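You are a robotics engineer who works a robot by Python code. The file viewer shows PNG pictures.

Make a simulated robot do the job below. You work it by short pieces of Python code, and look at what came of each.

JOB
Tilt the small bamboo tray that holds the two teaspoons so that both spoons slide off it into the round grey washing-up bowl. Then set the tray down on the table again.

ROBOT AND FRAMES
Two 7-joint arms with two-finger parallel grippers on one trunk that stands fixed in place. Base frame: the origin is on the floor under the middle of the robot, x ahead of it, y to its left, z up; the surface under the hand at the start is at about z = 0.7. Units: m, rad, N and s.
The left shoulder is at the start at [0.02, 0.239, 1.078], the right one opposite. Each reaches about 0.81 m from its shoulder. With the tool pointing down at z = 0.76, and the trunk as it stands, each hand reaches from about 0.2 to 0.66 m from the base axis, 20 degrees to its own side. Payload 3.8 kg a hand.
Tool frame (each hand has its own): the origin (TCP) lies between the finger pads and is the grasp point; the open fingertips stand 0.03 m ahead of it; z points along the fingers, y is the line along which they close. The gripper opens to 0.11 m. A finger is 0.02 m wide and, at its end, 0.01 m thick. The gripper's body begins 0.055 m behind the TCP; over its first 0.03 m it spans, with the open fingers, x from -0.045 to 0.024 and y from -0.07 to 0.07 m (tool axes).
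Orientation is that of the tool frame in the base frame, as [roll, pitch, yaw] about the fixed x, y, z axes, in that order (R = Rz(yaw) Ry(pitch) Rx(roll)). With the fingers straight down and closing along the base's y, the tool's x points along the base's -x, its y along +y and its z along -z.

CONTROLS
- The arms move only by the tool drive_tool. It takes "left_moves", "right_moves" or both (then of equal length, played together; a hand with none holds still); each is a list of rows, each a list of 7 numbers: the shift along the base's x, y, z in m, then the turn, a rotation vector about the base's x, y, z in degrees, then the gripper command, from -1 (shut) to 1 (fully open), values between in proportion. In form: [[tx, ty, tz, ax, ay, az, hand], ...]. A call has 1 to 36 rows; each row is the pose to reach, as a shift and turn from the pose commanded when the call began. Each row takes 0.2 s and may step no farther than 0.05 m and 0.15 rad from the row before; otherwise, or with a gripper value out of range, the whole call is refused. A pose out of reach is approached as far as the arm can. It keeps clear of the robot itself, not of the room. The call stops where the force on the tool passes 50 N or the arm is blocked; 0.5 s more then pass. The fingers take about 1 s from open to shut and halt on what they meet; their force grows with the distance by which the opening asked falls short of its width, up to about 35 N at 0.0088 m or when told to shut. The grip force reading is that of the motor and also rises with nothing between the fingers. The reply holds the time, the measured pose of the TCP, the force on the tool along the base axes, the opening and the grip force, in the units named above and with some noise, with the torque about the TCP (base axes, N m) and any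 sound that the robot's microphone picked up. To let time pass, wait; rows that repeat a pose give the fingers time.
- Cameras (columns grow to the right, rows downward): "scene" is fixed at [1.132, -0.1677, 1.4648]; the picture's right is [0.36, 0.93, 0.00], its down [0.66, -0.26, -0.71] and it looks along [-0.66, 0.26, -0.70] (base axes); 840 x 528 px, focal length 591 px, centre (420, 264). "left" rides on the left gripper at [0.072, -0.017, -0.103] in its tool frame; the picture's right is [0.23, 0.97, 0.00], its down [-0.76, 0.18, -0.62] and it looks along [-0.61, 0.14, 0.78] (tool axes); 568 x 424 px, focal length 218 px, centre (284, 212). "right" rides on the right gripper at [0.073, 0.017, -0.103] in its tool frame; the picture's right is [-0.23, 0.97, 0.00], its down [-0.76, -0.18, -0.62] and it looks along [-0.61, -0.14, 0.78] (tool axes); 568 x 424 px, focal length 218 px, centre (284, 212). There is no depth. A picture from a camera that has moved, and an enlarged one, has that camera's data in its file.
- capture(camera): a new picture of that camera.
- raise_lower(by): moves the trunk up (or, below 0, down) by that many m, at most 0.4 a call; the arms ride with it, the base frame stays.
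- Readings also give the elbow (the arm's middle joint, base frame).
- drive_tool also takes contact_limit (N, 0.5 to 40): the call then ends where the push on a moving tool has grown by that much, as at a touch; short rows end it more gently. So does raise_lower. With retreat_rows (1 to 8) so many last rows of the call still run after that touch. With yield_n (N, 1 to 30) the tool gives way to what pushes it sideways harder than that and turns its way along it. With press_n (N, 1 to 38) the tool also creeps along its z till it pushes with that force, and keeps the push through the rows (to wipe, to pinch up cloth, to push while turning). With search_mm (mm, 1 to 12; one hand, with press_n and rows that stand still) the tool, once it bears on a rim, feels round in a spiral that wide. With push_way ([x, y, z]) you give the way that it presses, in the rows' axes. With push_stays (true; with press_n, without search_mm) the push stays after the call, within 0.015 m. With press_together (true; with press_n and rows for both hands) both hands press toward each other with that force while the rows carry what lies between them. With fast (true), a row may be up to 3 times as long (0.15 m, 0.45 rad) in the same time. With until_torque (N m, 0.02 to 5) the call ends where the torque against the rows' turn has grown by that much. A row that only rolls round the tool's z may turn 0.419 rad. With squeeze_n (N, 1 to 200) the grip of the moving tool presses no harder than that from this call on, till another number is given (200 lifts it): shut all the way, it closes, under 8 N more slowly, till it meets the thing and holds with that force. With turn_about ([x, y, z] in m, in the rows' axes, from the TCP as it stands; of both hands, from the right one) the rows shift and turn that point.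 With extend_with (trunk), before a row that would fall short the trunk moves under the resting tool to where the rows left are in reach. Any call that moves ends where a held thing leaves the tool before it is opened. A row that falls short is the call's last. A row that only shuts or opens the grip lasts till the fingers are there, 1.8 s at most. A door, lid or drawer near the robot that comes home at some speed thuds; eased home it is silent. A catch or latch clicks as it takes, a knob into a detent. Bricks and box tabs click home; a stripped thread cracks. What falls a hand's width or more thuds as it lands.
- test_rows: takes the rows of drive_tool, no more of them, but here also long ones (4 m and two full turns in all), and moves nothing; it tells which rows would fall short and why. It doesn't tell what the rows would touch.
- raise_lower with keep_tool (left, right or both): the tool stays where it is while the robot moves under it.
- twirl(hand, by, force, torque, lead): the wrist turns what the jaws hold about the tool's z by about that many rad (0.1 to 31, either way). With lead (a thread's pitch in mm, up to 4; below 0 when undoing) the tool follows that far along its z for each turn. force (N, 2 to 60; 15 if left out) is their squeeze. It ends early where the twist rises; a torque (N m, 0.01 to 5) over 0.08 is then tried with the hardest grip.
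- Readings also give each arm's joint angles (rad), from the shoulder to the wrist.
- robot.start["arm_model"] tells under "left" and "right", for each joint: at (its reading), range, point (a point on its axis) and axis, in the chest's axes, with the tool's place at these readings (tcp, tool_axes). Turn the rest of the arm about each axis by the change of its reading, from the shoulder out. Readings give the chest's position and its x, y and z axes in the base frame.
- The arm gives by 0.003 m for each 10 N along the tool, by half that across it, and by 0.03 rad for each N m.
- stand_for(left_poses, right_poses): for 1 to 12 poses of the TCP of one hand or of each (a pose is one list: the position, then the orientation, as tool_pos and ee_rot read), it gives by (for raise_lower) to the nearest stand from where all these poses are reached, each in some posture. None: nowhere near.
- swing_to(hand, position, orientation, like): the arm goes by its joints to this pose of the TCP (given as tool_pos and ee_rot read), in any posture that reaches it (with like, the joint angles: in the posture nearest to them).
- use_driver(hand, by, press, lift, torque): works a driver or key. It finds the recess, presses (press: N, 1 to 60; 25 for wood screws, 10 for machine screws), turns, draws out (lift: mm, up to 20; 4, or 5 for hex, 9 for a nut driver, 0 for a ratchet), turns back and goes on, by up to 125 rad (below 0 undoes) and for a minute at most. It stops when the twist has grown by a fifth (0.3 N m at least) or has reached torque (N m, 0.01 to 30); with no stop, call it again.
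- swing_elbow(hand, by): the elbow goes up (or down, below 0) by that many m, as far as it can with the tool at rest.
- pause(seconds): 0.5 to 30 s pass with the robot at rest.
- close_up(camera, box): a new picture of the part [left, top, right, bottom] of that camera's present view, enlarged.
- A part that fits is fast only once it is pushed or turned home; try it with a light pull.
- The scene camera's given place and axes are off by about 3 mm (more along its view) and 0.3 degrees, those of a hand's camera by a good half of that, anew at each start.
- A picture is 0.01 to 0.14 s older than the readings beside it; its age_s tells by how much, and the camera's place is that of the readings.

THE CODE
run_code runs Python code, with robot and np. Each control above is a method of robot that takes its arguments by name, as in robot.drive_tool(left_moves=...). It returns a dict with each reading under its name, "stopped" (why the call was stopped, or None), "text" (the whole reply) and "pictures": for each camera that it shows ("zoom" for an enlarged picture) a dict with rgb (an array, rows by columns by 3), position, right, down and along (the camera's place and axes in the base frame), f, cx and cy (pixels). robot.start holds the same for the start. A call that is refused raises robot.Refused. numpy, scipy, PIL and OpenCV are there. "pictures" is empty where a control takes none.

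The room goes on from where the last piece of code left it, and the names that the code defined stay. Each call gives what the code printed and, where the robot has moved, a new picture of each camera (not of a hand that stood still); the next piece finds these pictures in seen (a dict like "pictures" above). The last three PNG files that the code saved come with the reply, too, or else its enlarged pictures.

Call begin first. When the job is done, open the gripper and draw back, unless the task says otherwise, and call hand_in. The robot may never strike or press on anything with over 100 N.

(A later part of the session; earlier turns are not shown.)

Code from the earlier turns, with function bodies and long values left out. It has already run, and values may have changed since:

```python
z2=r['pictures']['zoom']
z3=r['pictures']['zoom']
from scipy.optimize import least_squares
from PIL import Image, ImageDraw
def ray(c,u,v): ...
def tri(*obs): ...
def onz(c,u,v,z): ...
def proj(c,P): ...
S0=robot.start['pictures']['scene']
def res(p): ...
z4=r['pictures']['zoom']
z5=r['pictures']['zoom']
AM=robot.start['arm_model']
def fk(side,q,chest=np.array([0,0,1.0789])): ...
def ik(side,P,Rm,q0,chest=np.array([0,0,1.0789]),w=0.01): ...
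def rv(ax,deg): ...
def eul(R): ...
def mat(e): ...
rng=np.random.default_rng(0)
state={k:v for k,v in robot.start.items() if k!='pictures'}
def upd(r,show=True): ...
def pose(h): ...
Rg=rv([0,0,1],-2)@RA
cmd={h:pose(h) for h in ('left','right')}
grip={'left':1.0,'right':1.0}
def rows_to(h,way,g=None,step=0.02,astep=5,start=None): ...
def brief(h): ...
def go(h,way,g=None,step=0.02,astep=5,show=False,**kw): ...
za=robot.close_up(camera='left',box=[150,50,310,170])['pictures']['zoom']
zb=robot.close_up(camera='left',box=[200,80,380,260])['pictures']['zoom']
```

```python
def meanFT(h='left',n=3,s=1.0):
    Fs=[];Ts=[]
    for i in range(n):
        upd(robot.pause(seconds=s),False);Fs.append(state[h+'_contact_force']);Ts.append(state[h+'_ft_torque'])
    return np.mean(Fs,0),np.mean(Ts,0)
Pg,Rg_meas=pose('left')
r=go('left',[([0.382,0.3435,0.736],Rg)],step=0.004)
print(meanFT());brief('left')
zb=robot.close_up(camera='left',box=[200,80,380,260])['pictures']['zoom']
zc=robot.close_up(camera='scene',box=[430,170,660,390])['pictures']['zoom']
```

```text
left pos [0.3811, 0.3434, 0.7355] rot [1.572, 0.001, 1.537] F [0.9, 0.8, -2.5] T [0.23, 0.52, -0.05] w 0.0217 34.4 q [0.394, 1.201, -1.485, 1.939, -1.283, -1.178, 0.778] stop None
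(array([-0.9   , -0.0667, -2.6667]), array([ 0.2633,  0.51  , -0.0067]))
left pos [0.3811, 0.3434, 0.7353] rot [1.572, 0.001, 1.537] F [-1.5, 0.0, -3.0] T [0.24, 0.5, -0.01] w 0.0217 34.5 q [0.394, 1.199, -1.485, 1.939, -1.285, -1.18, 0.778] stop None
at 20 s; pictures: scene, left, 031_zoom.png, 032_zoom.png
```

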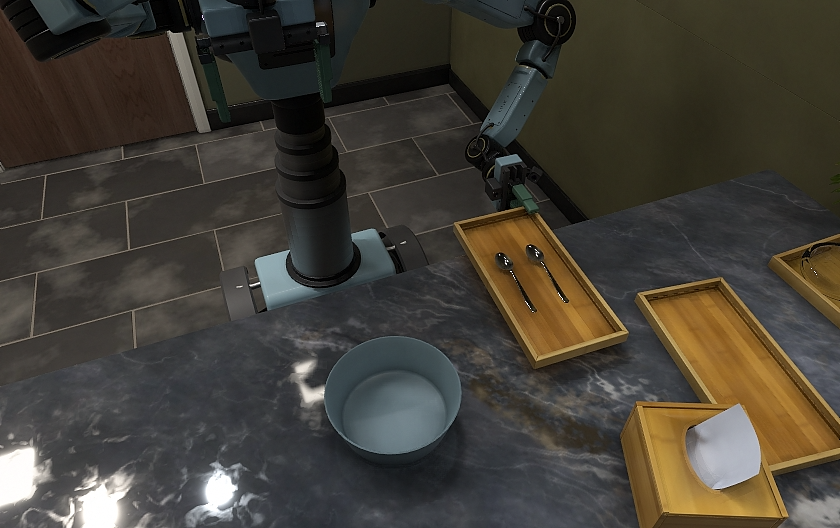

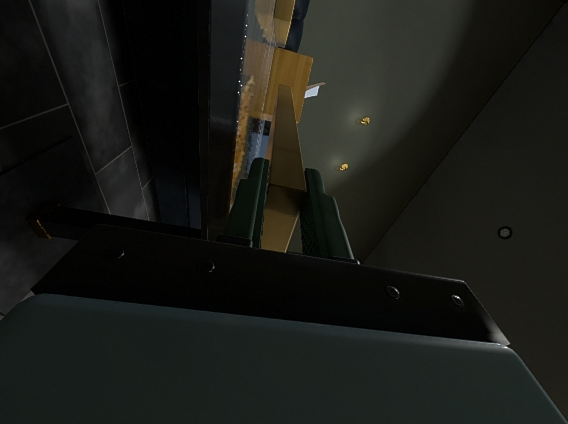

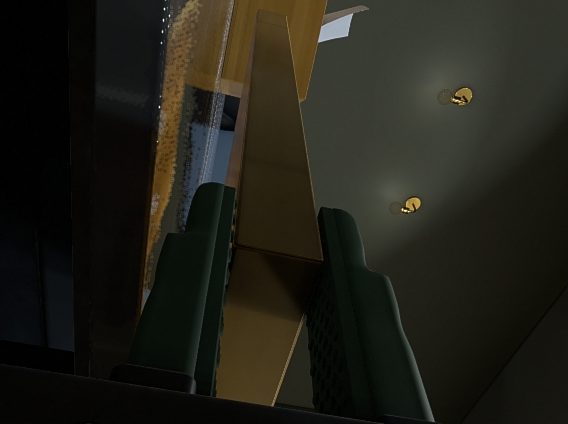

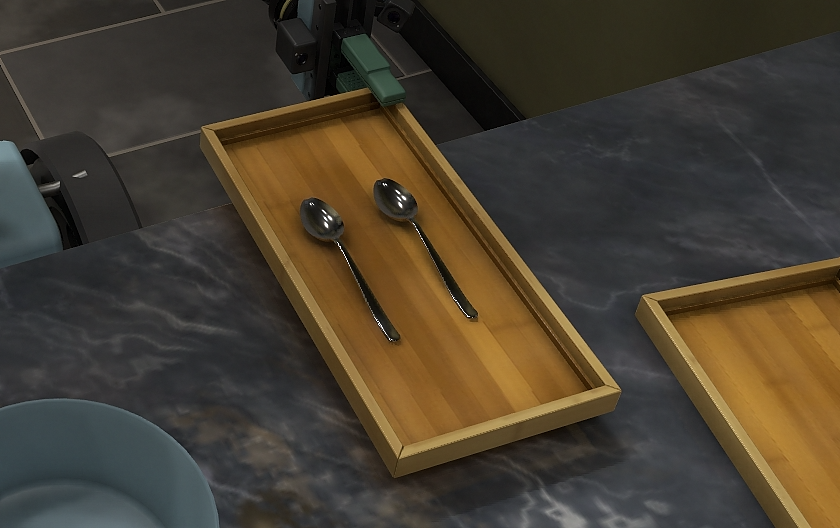

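```python
uz=Rg[:,2]
Pa=np.array([0.382,0.3435,0.736])-0.036*uz
r=go('left',[(Pa,Rg)],step=0.008)
Pb=Pa.copy();Pb[2]=0.7115
r=go('left',[(Pb,Rg)],step=0.003,contact_limit=6)
print(meanFT(n=2));brief('left')
```

```text
left pos [0.3444, 0.3447, 0.7334] rot [1.572, 0.003, 1.537] F [-0.7, 0.0, -2.9] T [0.28, 0.52, 0.01] w 0.0217 34.7 q [0.323, 1.239, -1.51, 1.995, -1.342, -1.257, 0.785] stop None
left pos [0.3465, 0.344, 0.7101] rot [1.567, 0.002, 1.536] F [-0.4, 0.8, -1.0] T [0.26, 0.4, 0.03] w 0.0217 35.3 q [0.307, 1.18, -1.513, 1.901, -1.374, -1.267, 0.826] stop None
(array([-0.25, -0.55, -1.25]), array([ 0.245,  0.355, -0.05 ]))
left pos [0.3465, 0.3441, 0.7102] rot [1.569, 0.002, 1.535] F [0.2, -1.0, -2.3] T [0.24, 0.34, -0.06] w 0.0217 34.4 q [0.307, 1.182, -1.513, 1.901, -1.374, -1.265, 0.826] stop None
at 25 s; pictures: scene, left
```

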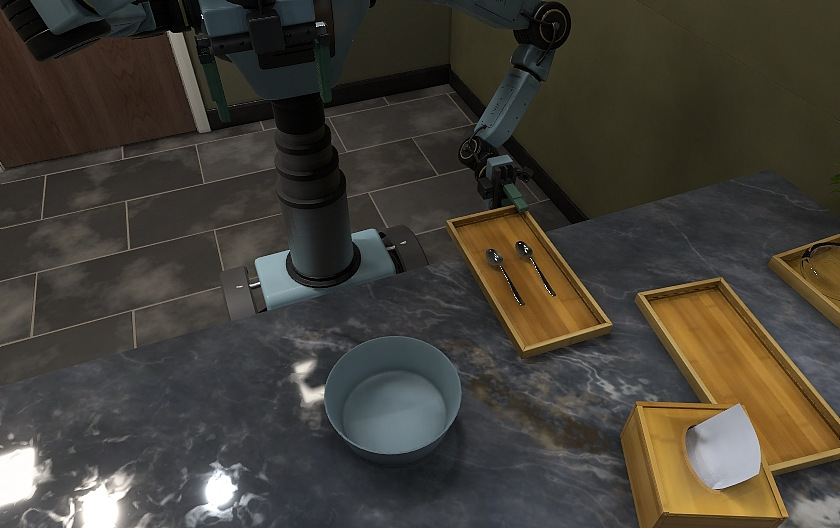

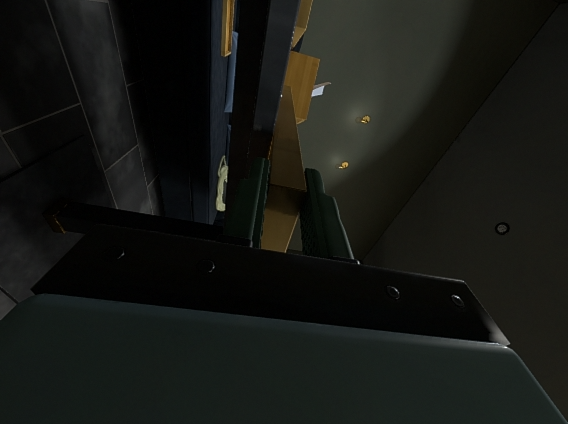

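```python
r=upd(robot.drive_tool(left_moves=[[0,0,0,0,0,0,g] for g in (-0.7,-0.62,-0.56,-0.5,-0.4,-0.3,-0.2,-0.2)]),False);grip['left']=-0.2;brief('left')
r=go('left',[([0.382,0.3435,0.7105],Rg)],step=0.006,contact_limit=4)
zc=robot.close_up(camera='scene',box=[440,160,560,250])['pictures']['zoom']
if not r['stopped']:
    r=upd(robot.drive_tool(left_moves=[[0,0,0,0,0,0,g] for g in (-0.35,-0.45,-0.52,-0.58,-0.64,-0.7,-0.8,-1,-1,-1)]),False);grip['left']=-1;brief('left')
zb=robot.close_up(camera='left',box=[200,80,380,260])['pictures']['zoom']
zc=robot.close_up(camera='scene',box=[440,160,560,250])['pictures']['zoom']
```

```text
left pos [0.3466, 0.3437, 0.7106] rot [1.574, -0.001, 1.535] F [0.8, -0.5, 0.4] T [-0.01, 0.03, 0.0] w 0.044 0.0 q [0.307, 1.183, -1.511, 1.908, -1.367, -1.26, 0.817] stop None
left pos [0.381, 0.3436, 0.7108] rot [1.574, -0.001, 1.534] F [-0.1, -0.4, -0.1] T [-0.04, 0.02, 0.01] w 0.044 0.0 q [0.358, 1.141, -1.471, 1.847, -1.325, -1.183, 0.815] stop None
left pos [0.3824, 0.3433, 0.7115] rot [1.572, -0.001, 1.534] F [0.8, 0.0, 3.1] T [-0.03, 0.05, 0.02] w 0.0217 35.0 q [0.358, 1.143, -1.47, 1.848, -1.325, -1.182, 0.817] stop None
at 32 s; pictures: scene, left, 041_zoom.png, 043_zoom.png, 044_zoom.png
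```

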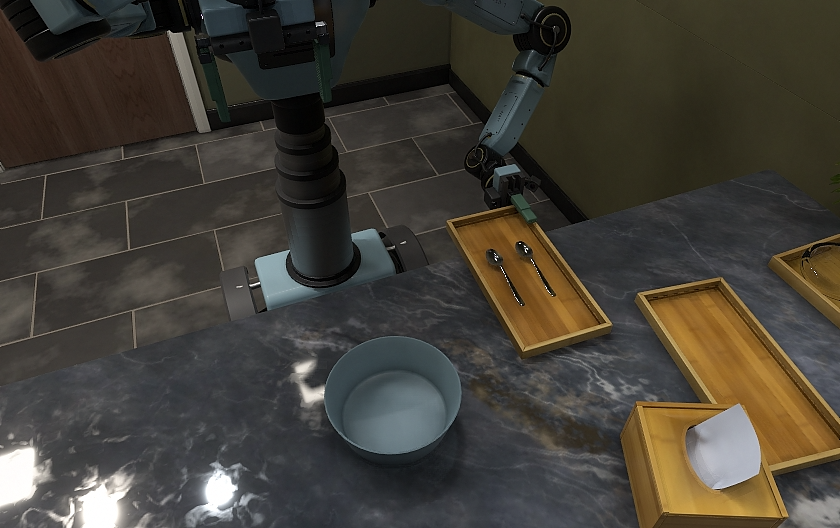

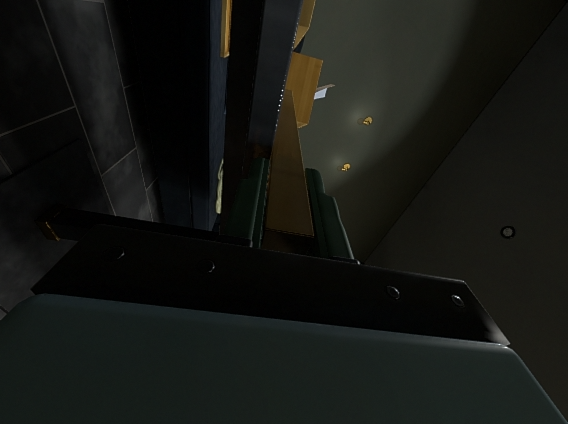

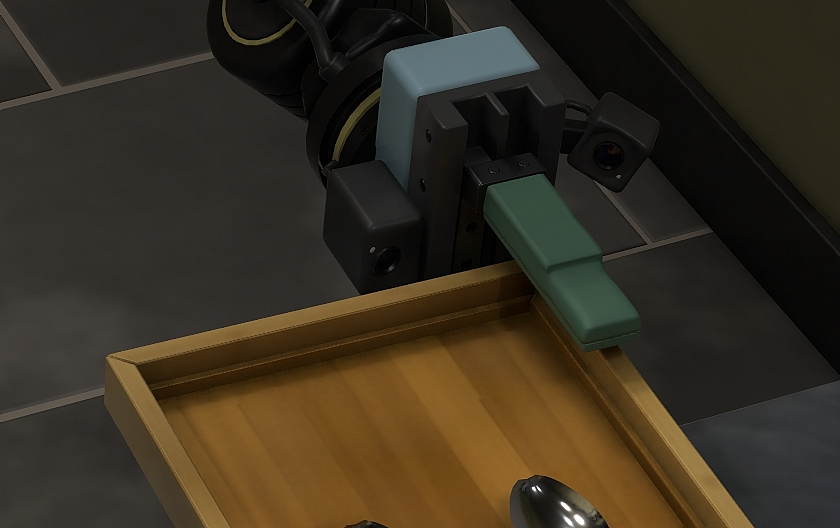

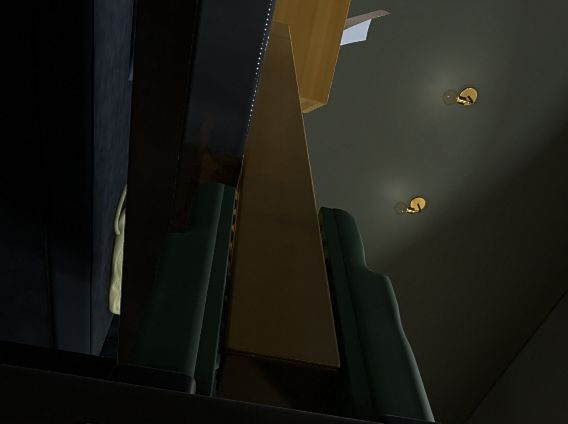

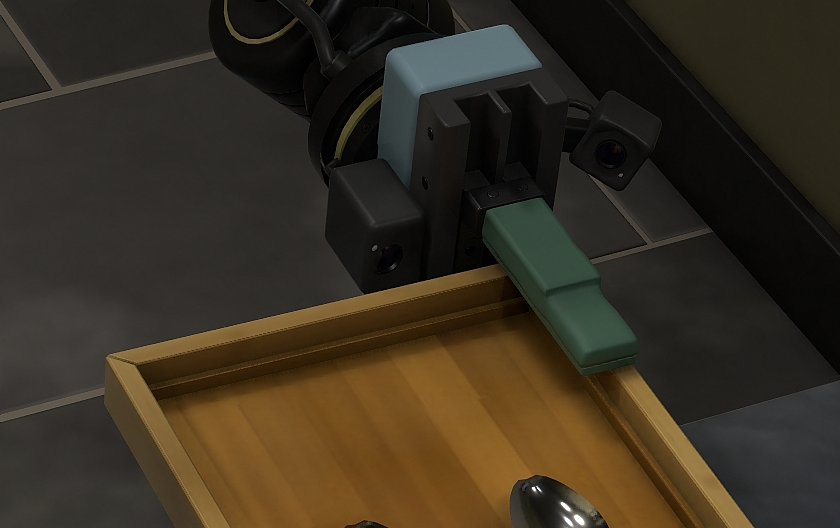

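```python
def frame(z,xh):
    z=np.array(z,float);z/=np.linalg.norm(z);x=np.array(xh,float);x-=z*(x@z);x/=np.linalg.norm(x)
    return np.array([x,np.cross(z,x),z]).T
Ro=frame([0.42,0.85,-0.33],[0,0,1]);Po=np.array([0.59,-0.32,0.89])
rgr=np.array(AM['right']['range']);best=[]
for k in range(10):
    q,e=ik('right',Po,Ro,rng.uniform(rgr[:,0],rgr[:,1]) if k else np.array(state['right_joint angles']))
    if e<0.003: print(q.round(2),fk('right',q)[2][3].round(2))
Ro2=frame([0.2,0.45,-0.85],[0,-1,0]);Po2=np.array([0.60,-0.30,0.92])
for k in range(3):
    q,e=ik('right',Po2,Ro2,rng.uniform(rgr[:,0],rgr[:,1]) if k else np.array(state['right_joint angles']))
    print(e,q.round(2),fk('right',q)[2][3].round(2))
```

```text
[ 1.06  0.93 -1.08  1.09 -0.64  1.02 -1.46] [ 0.21 -0.48  0.99]
[ 0.79  0.29  0.4   1.09 -1.97  1.73 -1.27] [ 0.26 -0.34  0.88]
[ 0.76  0.35  0.29  1.09  1.29 -1.66  1.9 ] [ 0.25 -0.36  0.88]
[ 1.1   0.94 -1.17  1.09  2.57 -1.    1.65] [ 0.21 -0.48  0.99]
0.5456729779841563 [ 2.05  0.76 -2.55  1.79 -2.22  0.18 -2.98] [ 0.25 -0.45  1.17]
0.00038125334040594027 [ 2.01 -0.04  2.49  1.09  1.21  1.27  0.7 ] [ 0.32 -0.24  1.19]
0.000544311201099965 [ 1.35  0.75 -1.12  1.09  1.69 -1.42 -1.34] [ 0.27 -0.44  1.04]
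at 32 s; pictures: none, as the robot has not moved
```

```python
q,e=ik('right',Po+[-0.04,0,0.14],Ro,np.array([1.3,0.8,-1.1,1.2,-0.8,1.2,-1.5]));print(q,e)
r=upd(robot.swing_to(hand='right',position=(Po+[-0.04,0,0.14]).tolist(),orientation=eul(Ro),like=q.tolist()),False);brief('right')
cmd['right']=(Po+[-0.04,0,0.14],Ro)
Rh=robot.capture(camera='right')['pictures']['right']
r=go('right',[(Po,Ro)]);brief('left')
zr=robot.close_up(camera='right',box=[160,0,420,195])['pictures']['zoom']
```

```text
[ 1.2698  1.1305 -1.0923  1.4048 -0.6941  1.0101 -1.114 ] 0.00014296526474548755
right pos [0.5507, -0.3205, 1.0304] rot [-3.137, -1.241, 1.107] F [0.5, 0.5, 0.7] T [0.02, 0.02, 0.04] w 0.1099 0.0 q [1.264, 1.129, -1.091, 1.403, -0.688, 1.007, -1.122] stop None
right pos [0.5888, -0.3204, 0.8895] rot [3.139, -1.24, 1.116] F [-0.2, 0.3, 1.0] T [-0.01, 0.02, -0.01] w 0.1099 0.0 q [1.042, 0.92, -1.061, 1.077, -0.644, 1.03, -1.468] stop None
left pos [0.3824, 0.3434, 0.7115] rot [1.572, -0.001, 1.534] F [-0.1, 0.3, 3.7] T [-0.04, 0.16, -0.11] w 0.0217 35.5 q [0.358, 1.138, -1.471, 1.84, -1.328, -1.182, 0.822] stop None
at 36 s; pictures: scene, right, 049_zoom.png
```

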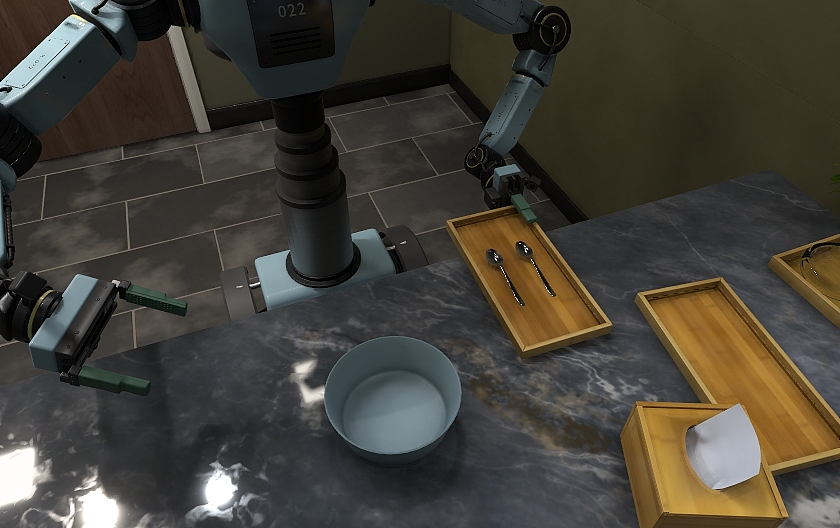

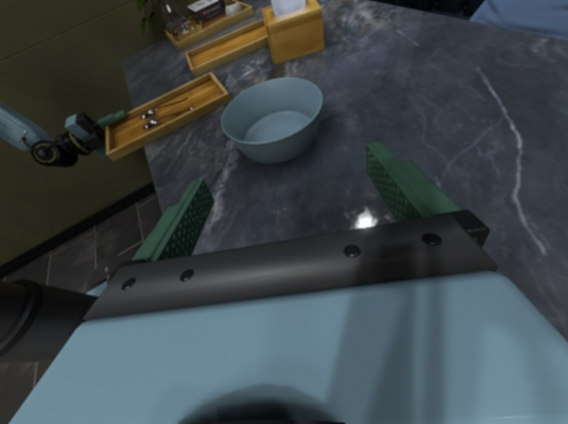

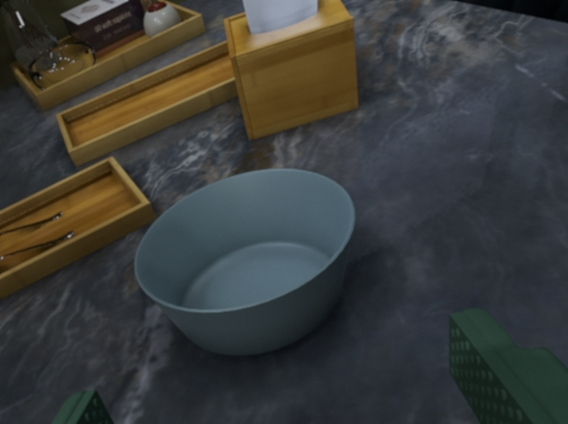

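```python
pts=[(z2,201,265),(z2,626,255),(z2,420,81),(z2,400,447),(z2,260,142),(z2,570,137),(z2,262,395),(z2,570,383),
 (zr,135,268),(zr,355,213),(zr,280,169),(zr,205,312),(zr,300,286),(zr,190,196),(zr,335,183),(zr,155,299)]
s=least_squares(res,[0.65,-0.05,0.78,0.1]);print(s.x,s.fun);bowl=s.x
print('box top', tri((S0,637,402),(zr,233,57)), tri((S0,665,512),(zr,354,18)),'bottom',onz(zr,250,139,0.7),onz(zr,358,107,0.7))
```

```text
[ 0.6942 -0.0368  0.7663  0.0939] [-0.0004  0.0008  0.0027 -0.0014  0.0012  0.0018 -0.0019 -0.0007 -0.0017
  0.0023  0.0005 -0.0004  0.0012 -0.003   0.0006 -0.0016]
box top (array([0.8438, 0.2505, 0.7871]), [0.0041, 0.0041]) (array([0.9751, 0.1935, 0.7858]), [0.0035, 0.0035]) bottom [0.8411 0.2421 0.7   ] [0.9701 0.1829 0.7   ]
at 36 s; pictures: none, as the robot has not moved
```

```python
cmd['left']=(np.array([0.382,0.3435,0.7105]),Rg)
def pour(th,sz=0.125,dy=0.025,clear=0.014,pitch=0):
    R=rv(Rg[:,0],pitch)@rv(Rg[:,2],th)@Rg
    L=R@np.array([-0.148,0.011,sz])
    low=min((R@np.array([-0.152,y,z]))[2] for y in (-0.011,0.011) for z in (sz-0.1,sz+0.1))
    return np.array([bowl[0]-L[0],bowl[1]+dy-L[1],bowl[2]+clear-low]),R
for th in (0,45,90,130): print(th,pour(th)[0])
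P0p=pour(0,clear=0.022)[0]
way=[([0.382,0.3435,P0p[2]],Rg),([0.45,0.20,P0p[2]],Rg),(P0p,Rg)]
print(robot.test_rows(left_moves=rows_to('left',way+[pour(t) for t in range(10,141,10)],step=0.3,astep=20))['text'])
r=go('left',[([0.382,0.3435,0.73],Rg)],step=0.005)
r=go('left',way,step=0.014)
zc=robot.close_up(camera='scene',box=[300,230,620,480])['pictures']['zoom']
```

```text
0 [0.5744 0.1405 0.7913]
45 [0.5732 0.1049 0.8955]
90 [0.5696 0.0036 0.9323]
130 [ 0.5662 -0.0941  0.9038]
every row is in reach
left pos [0.3814, 0.3436, 0.73] rot [1.571, -0.005, 1.533] F [0.0, 0.2, -2.4] T [0.24, 0.4, -0.03] w 0.0217 34.6 q [0.361, 1.183, -1.457, 1.915, -1.302, -1.173, 0.78] stop None
left pos [0.575, 0.1413, 0.8003] rot [1.573, 0.004, 1.533] F [-0.3, 0.2, -3.6] T [0.25, 0.41, 0.02] w 0.0217 34.8 q [0.754, 0.565, -1.342, 1.632, -0.806, -1.026, 0.22] stop None
at 44 s; pictures: scene, left, 054_zoom.png
```

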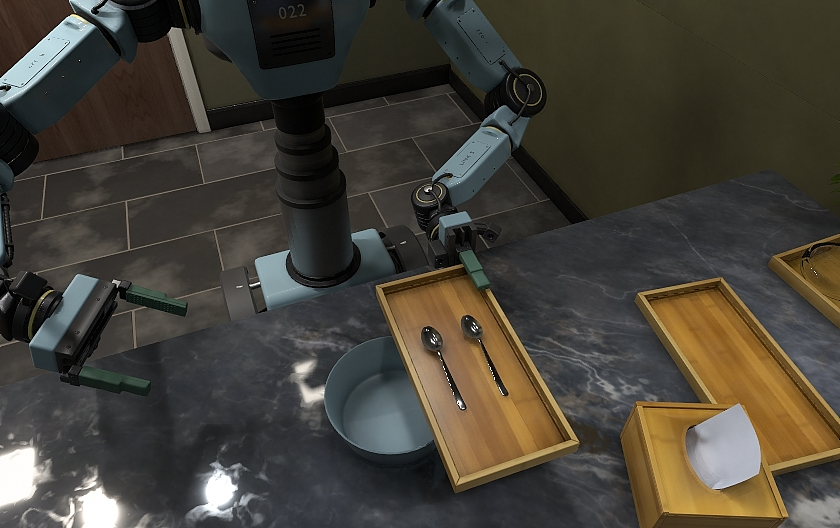

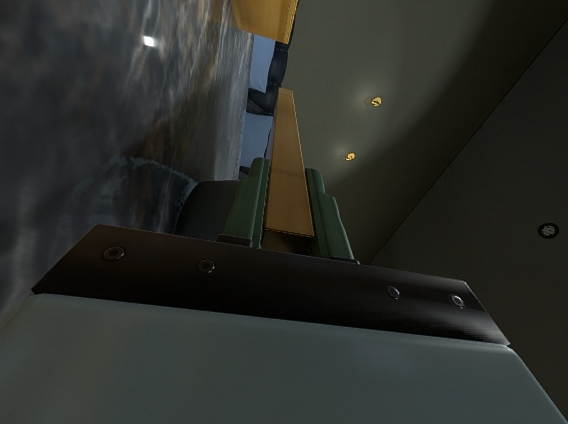

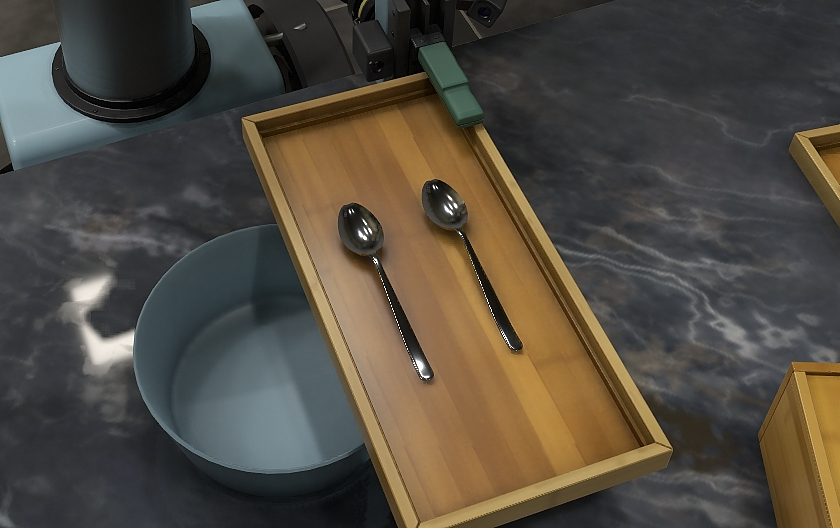

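```python
def look(sbox=[310,270,560,480],rbox=[180,0,380,170]):
    a=robot.close_up(camera='scene',box=sbox)['pictures']['zoom']
    b=robot.close_up(camera='right',box=rbox)['pictures']['zoom']
    return a,b
way=[pour(t,clear=0.018) for t in [4,8,12]+list(np.arange(13,36.1,1.0))]
r=go('left',way,show=True)
zs,zr=look()
```

```text
clock: 49.6
left_tool_pos: [0.5743, 0.1183, 0.8817]
left_ee_rot: [1.568, -0.624, 1.536]
left_contact_force: [-0.5, 0.5, -3.1]
left_ft_torque: [0.21, 0.41, -0.03]
left_width: 0.0217
left_gripper_force: 34.7
left_joint angles: [0.993, 0.592, -1.463, 1.817, -0.559, -1.192, -0.52]
left_elbow: [0.2585, 0.3943, 0.9229]
right_tool_pos: [0.589, -0.3203, 0.8892]
right_ee_rot: [3.141, -1.239, 1.114]
right_contact_force: [-0.1, -0.1, 0.3]
right_ft_torque: [0.03, 0.01, 0.04]
right_width: 0.1099
right_gripper_force: 0.1
right_joint angles: [1.077, 0.934, -1.119, 1.084, -0.606, 1.016, -1.477]
right_elbow: [0.2127, -0.4832, 0.9897]
left joints allow a turn about the tool's z of: [3.316, -4.887]
trunk travel left (down, up): [-0.175, 0.395]
chest position: [0.0004, -0.0007, 1.0785]
chest axes: [[1.0, 0.0, -0.0003], [0.0, 1.0, 0.0001], [0.0003, -0.0001, 1.0]]
at 50 s; pictures: scene, left, 057_zoom.png, 058_zoom.png
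```

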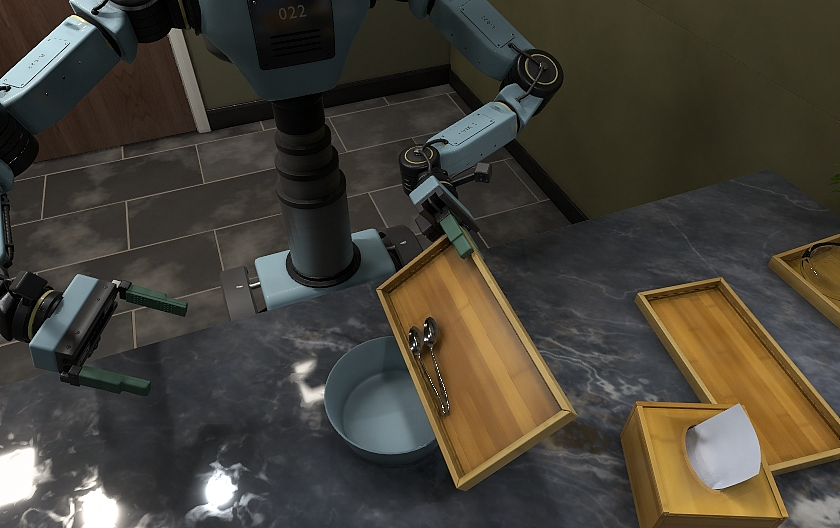

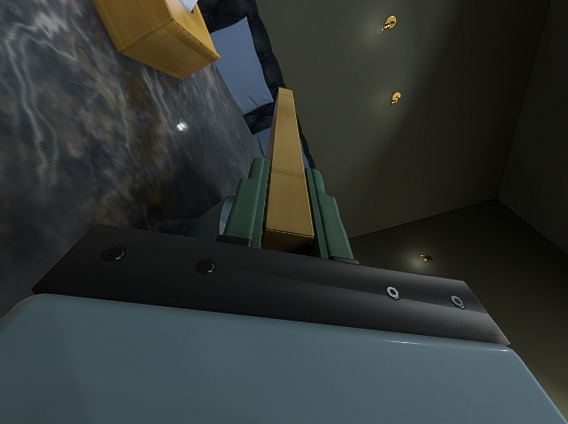

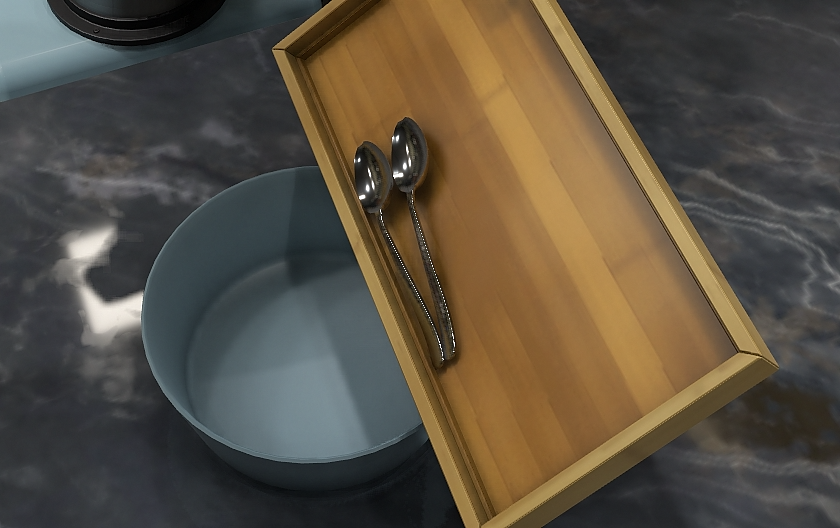

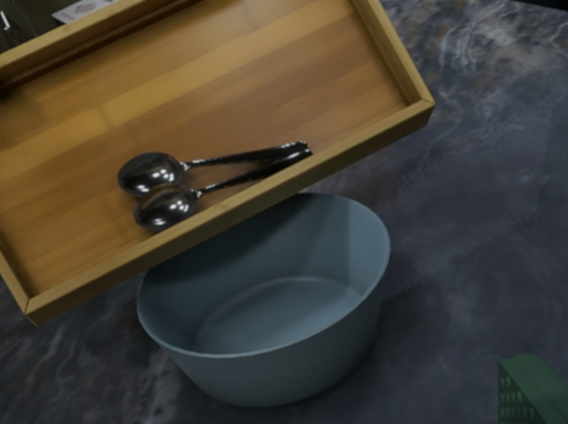

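```python
P,R=pose('left')
for nm,a,b in [('head1',(364,142),(134,216)),('head2',(406,117),(118,180)),('tip1',(443,367),(312,152)),('tip2',(452,361),(307,145)),('nearcorner',(273,49),(26,314)),]:
    x,e=tri((zs,*a),(zr,*b));print(nm,x,e,R.T@(x-P))
for nm,t in [('nc',[-0.152,0.011,-0.038]),('fc',[-0.152,0.011,0.294]),('fcb',[-0.152,-0.011,0.294])]:
    print(nm,P+R@t,proj(zs,P+R@t),proj(zr,P+R@t))
```

```text
head1 [0.6351 0.0155 0.8131] [0.0021, 0.0021] [-0.1217  0.0029  0.0643]
head2 [0.6389 0.0393 0.8282] [0.0025, 0.0025] [-0.0935  0.0012  0.0674]
tip1 [0.7741 0.0049 0.7988] [0.0015, 0.0015] [-0.1348 -0.0057  0.2036]
tip2 [0.774  0.0099 0.802 ] [0.0011, 0.0011] [-0.1289 -0.006   0.2033]
nearcorner [ 0.5369 -0.0061  0.8002] [0.0018, 0.0018] [-0.1496  0.0073 -0.0331]
nc [ 0.5318 -0.01    0.8017] [264.1357  46.2293] [ 16.1242 317.3991]
fc [ 0.8636 -0.0221  0.8025] [464.5524 545.9355] [432.2502 100.2864]
fcb [ 0.8641 -0.0093  0.7846] [488.6075 554.1424] [422.2005 123.309 ]
at 50 s; pictures: none, as the robot has not moved
```

```python
way=[pour(t,sz=0.125+min(0.008,(t-36)*0.001),clear=0.018-min(0.004,(t-36)*0.0003)) for t in np.arange(37.5,75.1,1.5)]
r=go('left',way,show=True)
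zs,zr=look()
```

```text
clock: 55.3
left_tool_pos: [0.5629, 0.0424, 0.9313]
left_ee_rot: [1.583, -1.31, 1.524]
left_contact_force: [-0.3, 0.3, -2.6]
left_ft_torque: [0.1, 0.41, 0.05]
left_width: 0.0217
left_gripper_force: 34.5
left_joint angles: [1.216, 0.403, -1.62, 1.826, -0.377, -1.412, -1.213]
left_elbow: [0.3114, 0.3365, 0.9701]
right_tool_pos: [0.5889, -0.3203, 0.8893]
right_ee_rot: [3.139, -1.239, 1.116]
right_contact_force: [0.4, -1.2, 0.0]
right_ft_torque: [-0.03, 0.04, -0.02]
right_width: 0.1099
right_gripper_force: 0.1
right_joint angles: [1.075, 0.932, -1.119, 1.082, -0.604, 1.018, -1.48]
right_elbow: [0.2127, -0.4832, 0.9897]
left joints allow a turn about the tool's z of: [2.618, -4.538]
trunk travel left (down, up): [-0.175, 0.395]
chest position: [-0.0001, -0.0005, 1.0781]
chest axes: [[1.0, 0.0, -0.0003], [0.0, 1.0, -0.0001], [0.0003, 0.0001, 1.0]]
at 55 s; pictures: scene, left, 061_zoom.png, 062_zoom.png
```

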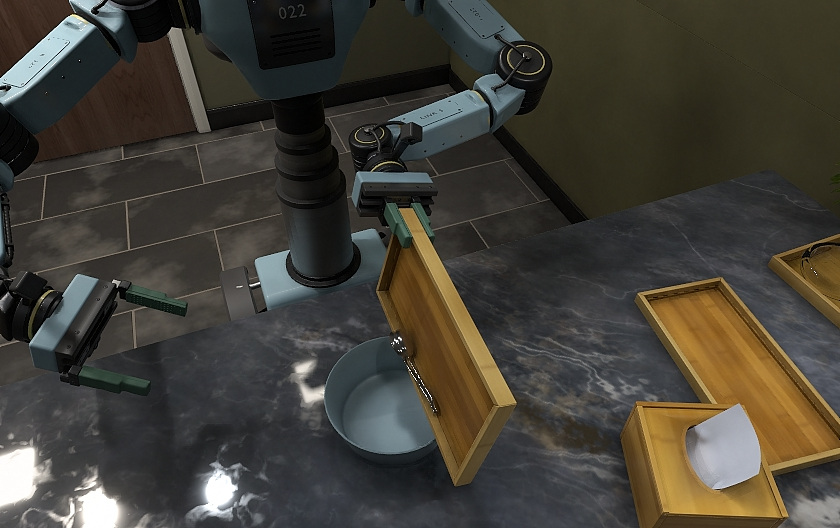

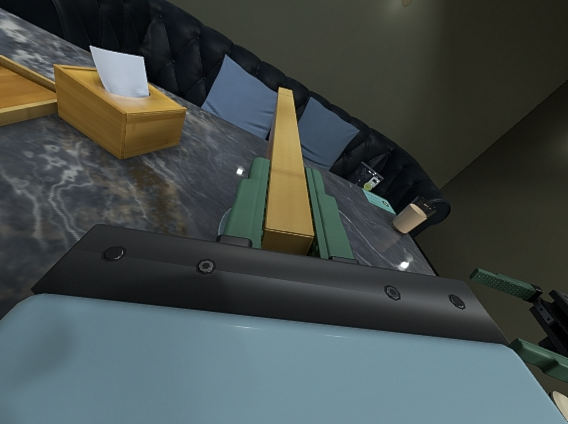

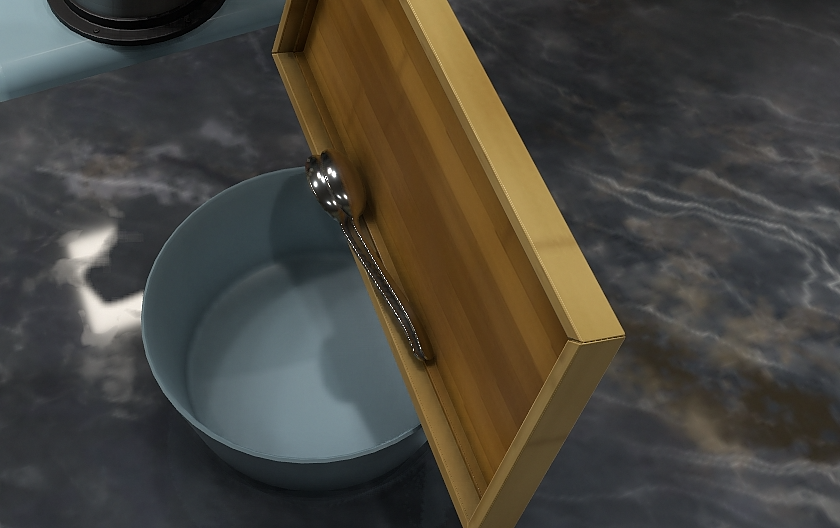

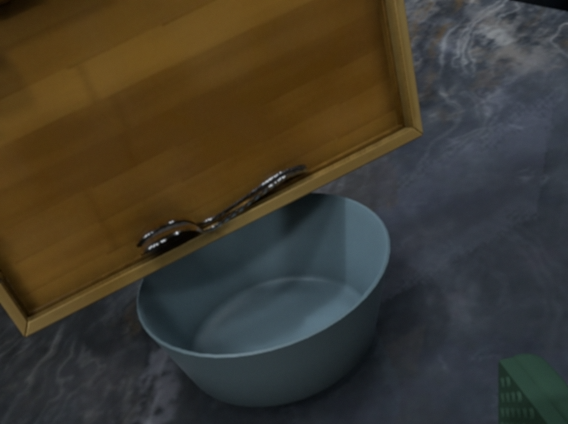

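```python
way=[pour(t,sz=0.132,dy=0.025-min(0.007,(t-75)*0.001),clear=0.014-min(0.002,(t-75)*0.0003)) for t in np.arange(76,105.1,1.0)]
r=go('left',way,show=True)
zs,zr=look()
```

```text
clock: 61.7
left_tool_pos: [0.5605, -0.0404, 0.9285]
left_ee_rot: [-1.564, -1.313, -1.611]
left_contact_force: [-0.3, -0.7, -2.7]
left_ft_torque: [-0.03, 0.38, 0.03]
left_width: 0.0217
left_gripper_force: 34.4
left_joint angles: [1.332, 0.14, -1.759, 1.63, -0.271, -1.506, -1.627]
left_elbow: [0.3346, 0.2547, 0.9967]
right_tool_pos: [0.5889, -0.3202, 0.8893]
right_ee_rot: [3.139, -1.239, 1.116]
right_contact_force: [-0.2, -0.7, -0.8]
right_ft_torque: [0.0, -0.01, 0.0]
right_width: 0.1099
right_gripper_force: 0.1
right_joint angles: [1.077, 0.934, -1.119, 1.084, -0.606, 1.016, -1.477]
right_elbow: [0.2127, -0.4832, 0.9897]
left joints allow a turn about the tool's z of: [2.094, -4.712]
trunk travel left (down, up): [-0.175, 0.395]
chest position: [0.0002, 0.0004, 1.0776]
chest axes: [[1.0, 0.0, -0.0003], [0.0, 1.0, -0.0001], [0.0003, 0.0001, 1.0]]
at 62 s; pictures: scene, left, 065_zoom.png, 066_zoom.png
```

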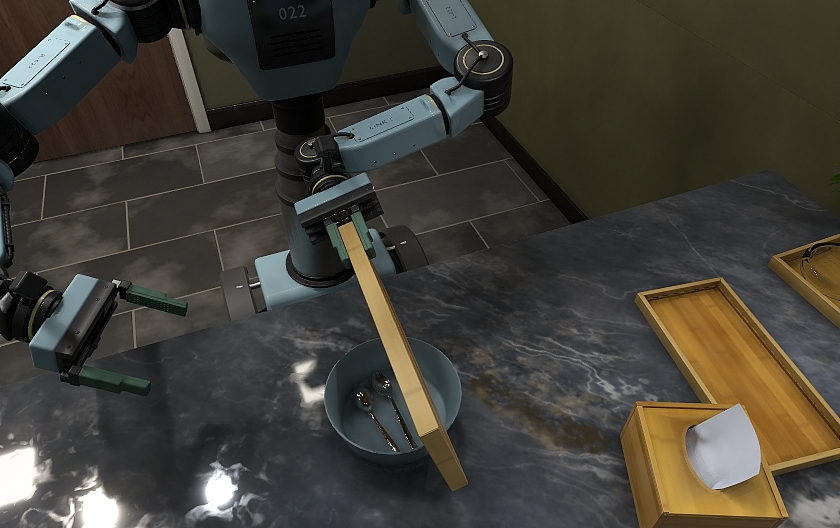

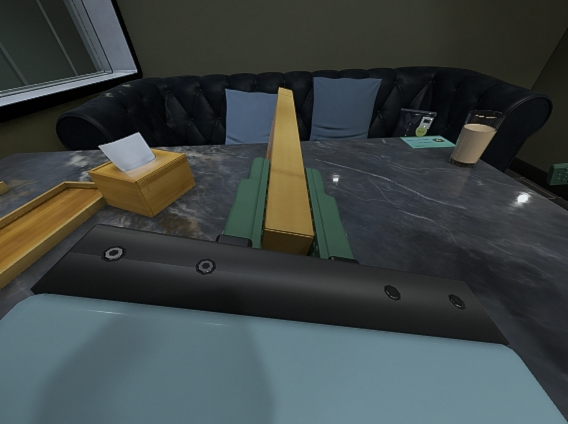

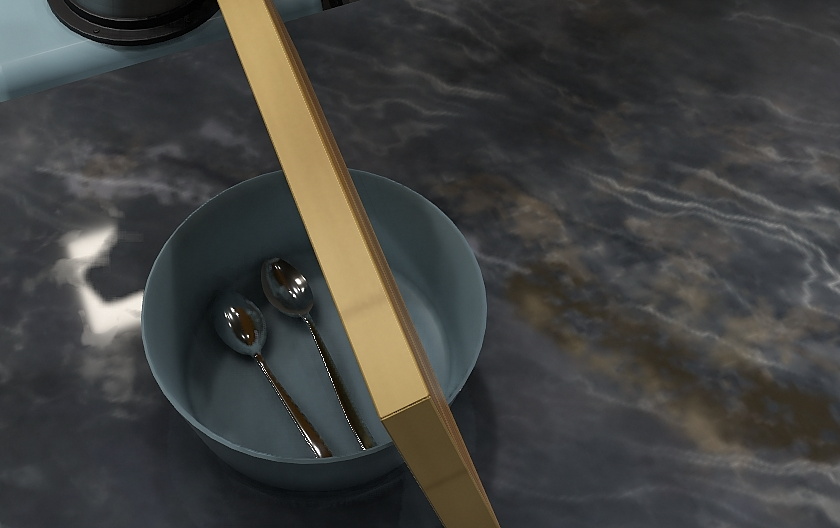

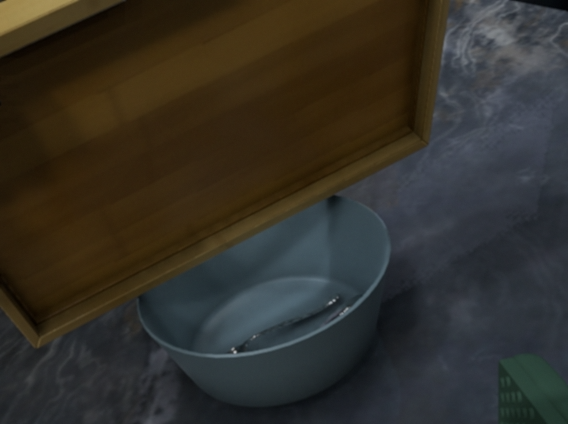

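```python
way=[pour(t,sz=0.132,dy=0.02,clear=0.012+min(0.016,(105-t)*0.001)) for t in np.arange(101.5,-0.1,-3.5)]
r=go('left',way)
zc_=cmd['left'][0][2]
r=go('left',[([0.45,0.20,zc_],Rg),([0.382,0.3435,zc_],Rg),([0.382,0.3435,0.728],Rg)],step=0.014)
zb=robot.close_up(camera='left',box=[200,80,380,260])['pictures']['zoom']
```

```text
left pos [0.5662, 0.1356, 0.807] rot [1.574, -0.005, 1.531] F [-0.5, -0.7, -3.4] T [0.2, 0.35, -0.01] w 0.0217 35.1 q [0.735, 0.569, -1.318, 1.679, -0.796, -1.042, 0.169] stop None
left pos [0.3829, 0.3448, 0.7275] rot [1.573, 0.001, 1.538] F [-0.6, 0.4, -3.4] T [0.19, 0.37, -0.03] w 0.0217 34.7 q [0.319, 1.178, -1.405, 1.913, -1.306, -1.161, 0.777] stop None
at 74 s; pictures: scene, left, 070_zoom.png
```

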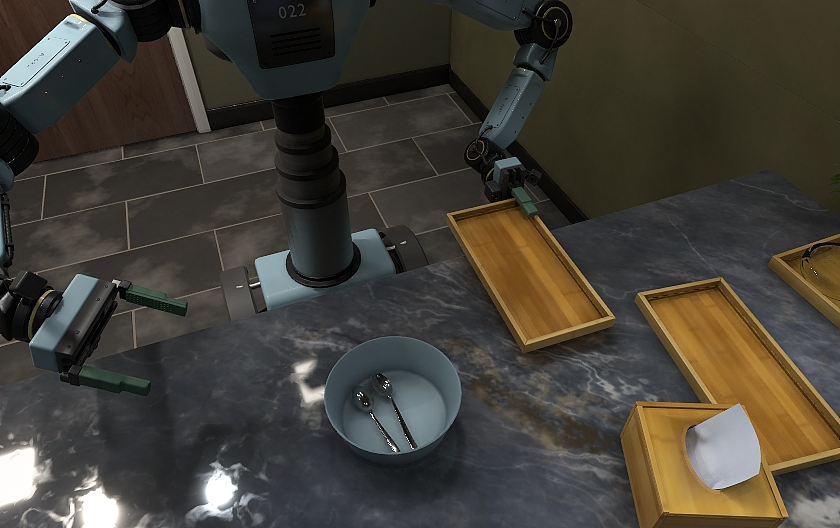

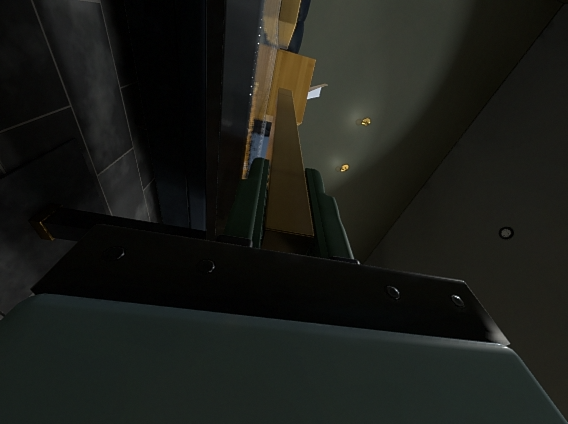

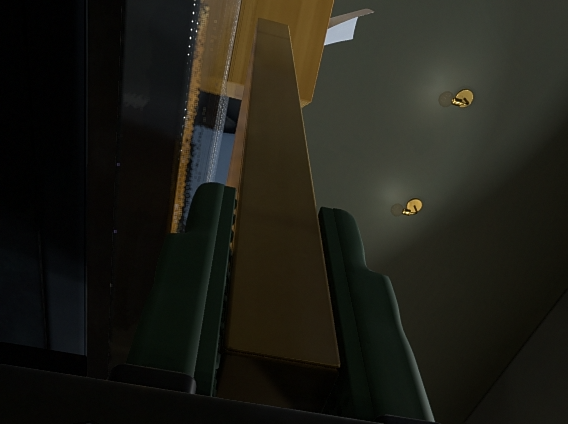

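```python
r=go('left',[([0.381,0.3435,0.7115],Rg)],step=0.003,contact_limit=6)
def open_slow():
    upd(robot.drive_tool(left_moves=[[0,0,0,0,0,0,g] for g in (-0.7,-0.62,-0.56,-0.5,-0.4,-0.3,-0.2,-0.2)]),False);grip['left']=-0.2;brief('left')
def shut_slow():
    upd(robot.drive_tool(left_moves=[[0,0,0,0,0,0,g] for g in (-0.35,-0.45,-0.52,-0.58,-0.64,-0.7,-0.8,-1,-1,-1)]),False);grip['left']=-1;brief('left')
open_slow()
r=go('left',[([0.345,0.3448,0.712],Rg)],step=0.006,contact_limit=4)
shut_slow()
zc=robot.close_up(camera='scene',box=[440,160,560,250])['pictures']['zoom']
```

```text
left pos [0.3811, 0.3435, 0.7111] rot [1.573, 0.001, 1.538] F [0.5, 0.1, -2.9] T [0.2, 0.32, 0.0] w 0.0217 34.8 q [0.347, 1.143, -1.459, 1.854, -1.323, -1.183, 0.812] stop None
left pos [0.3813, 0.3437, 0.7111] rot [1.568, -0.003, 1.541] F [-0.1, -0.3, -0.3] T [0.03, -0.04, 0.03] w 0.0442 0.0 q [0.347, 1.141, -1.457, 1.85, -1.325, -1.185, 0.812] stop None
left pos [0.3446, 0.3457, 0.712] rot [1.568, -0.003, 1.54] F [0.3, -0.7, 0.0] T [0.0, -0.01, -0.03] w 0.0442 0.1 q [0.276, 1.182, -1.48, 1.908, -1.374, -1.262, 0.813] stop None
left pos [0.3441, 0.3457, 0.7108] rot [1.57, -0.001, 1.54] F [0.3, -0.5, -0.7] T [0.0, -0.04, 0.02] w 0.0219 34.9 q [0.276, 1.182, -1.48, 1.906, -1.375, -1.26, 0.815] stop None
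at 83 s; pictures: scene, left, 076_zoom.png
```

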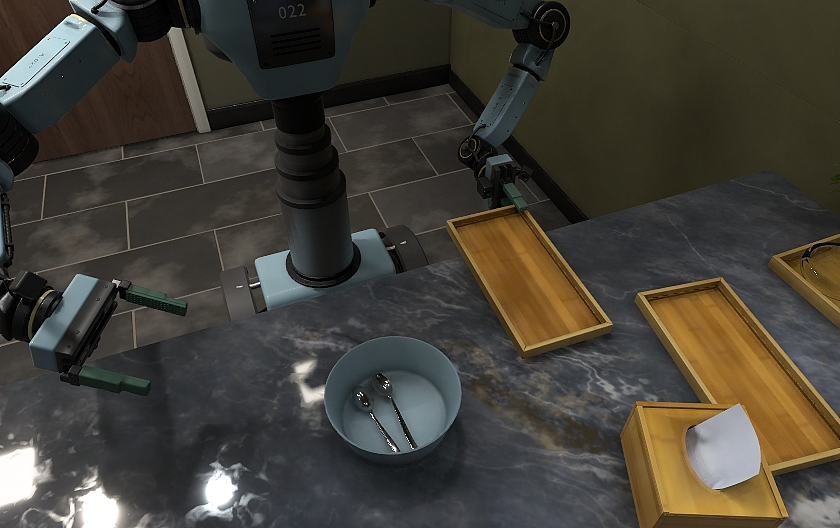

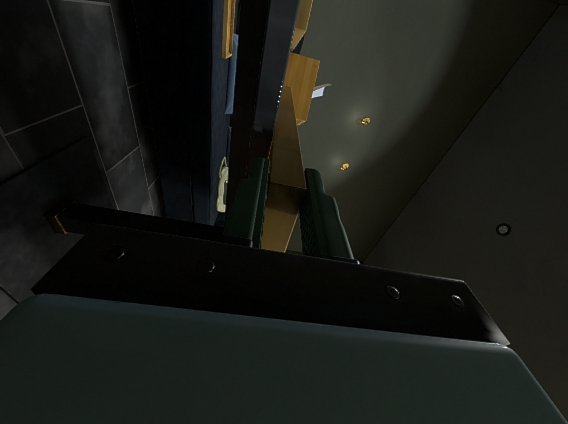

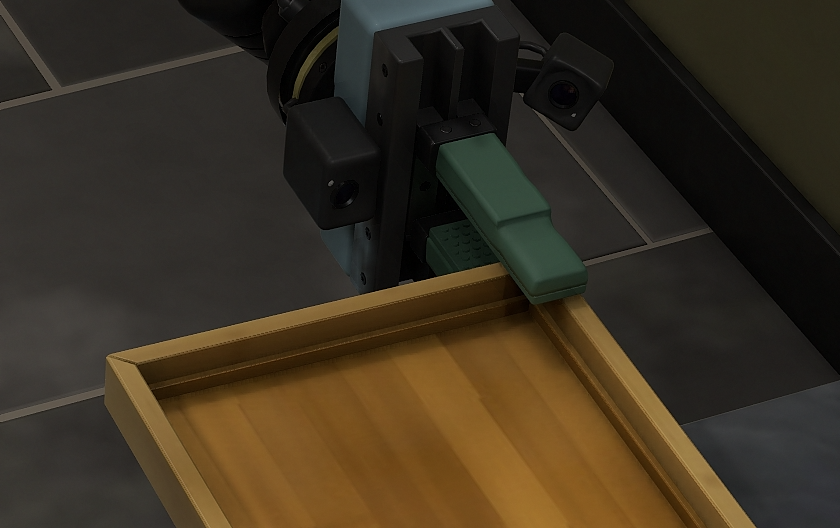

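```python
r=go('left',[([0.345,0.3448,0.724],Rg),([0.382,0.3435,0.724],Rg)],step=0.005)
r=go('left',[([0.382,0.3435,0.711],Rg)],step=0.003,contact_limit=6)
open_slow()
r=go('left',[([0.315,0.346,0.712],Rg)],step=0.008)
r=go('left',[([0.315,0.37,0.80],Rg),([0.35,0.39,0.88],Rg)],g=1.0)
r=go('right',[(Po+[-0.06,-0.03,0.12],Ro)])
upd(robot.pause(seconds=2),False)
a=robot.close_up(camera='scene',box=[300,310,490,480])['pictures']['zoom']
b=robot.close_up(camera='scene',box=[430,190,660,390])['pictures']['zoom']
S1=robot.capture(camera='scene')['pictures']['scene']
Image.fromarray(a['rgb']).save('a.png');Image.fromarray(b['rgb']).save('b.png')
Image.fromarray(np.clip(np.abs(S1['rgb'].astype(int)-S0['rgb'].astype(int))*3,0,255).astype('uint8')).save('c.png')
```

```text
left pos [0.3816, 0.3429, 0.7254] rot [1.567, -0.001, 1.536] F [-0.8, -0.1, -2.7] T [0.21, 0.44, 0.02] w 0.0219 34.8 q [0.335, 1.169, -1.428, 1.899, -1.314, -1.171, 0.785] stop None
left pos [0.3815, 0.3442, 0.7117] rot [1.565, -0.001, 1.536] F [-0.1, 0.0, -3.1] T [0.21, 0.46, 0.01] w 0.0219 34.6 q [0.325, 1.14, -1.431, 1.847, -1.337, -1.176, 0.813] stop None
left pos [0.3822, 0.343, 0.7106] rot [1.567, -0.001, 1.536] F [-0.1, 0.2, -0.1] T [0.0, -0.02, 0.04] w 0.0444 0.0 q [0.325, 1.14, -1.429, 1.848, -1.335, -1.175, 0.812] stop None
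left pos [0.3142, 0.3457, 0.7105] rot [1.565, -0.001, 1.536] F [0.6, -0.7, 0.2] T [-0.01, -0.01, -0.01] w 0.0444 0.1 q [0.197, 1.206, -1.471, 1.941, -1.428, -1.314, 0.817] stop None
left pos [0.3514, 0.3885, 0.88] rot [1.571, -0.003, 1.538] F [0.0, -0.1, -0.4] T [-0.01, -0.01, 0.02] w 0.1102 0.1 q [0.316, 1.679, -1.29, 2.367, -1.171, -1.119, 0.805] stop None
right pos [0.5292, -0.3491, 1.0127] rot [3.136, -1.235, 1.117] F [-0.4, 0.0, 0.0] T [0.02, -0.01, -0.01] w 0.1099 0.0 q [1.189, 1.211, -1.065, 1.426, -0.632, 1.033, -1.203] stop None
at 99 s; pictures: scene, right, left, a.png, b.png, c.png
```

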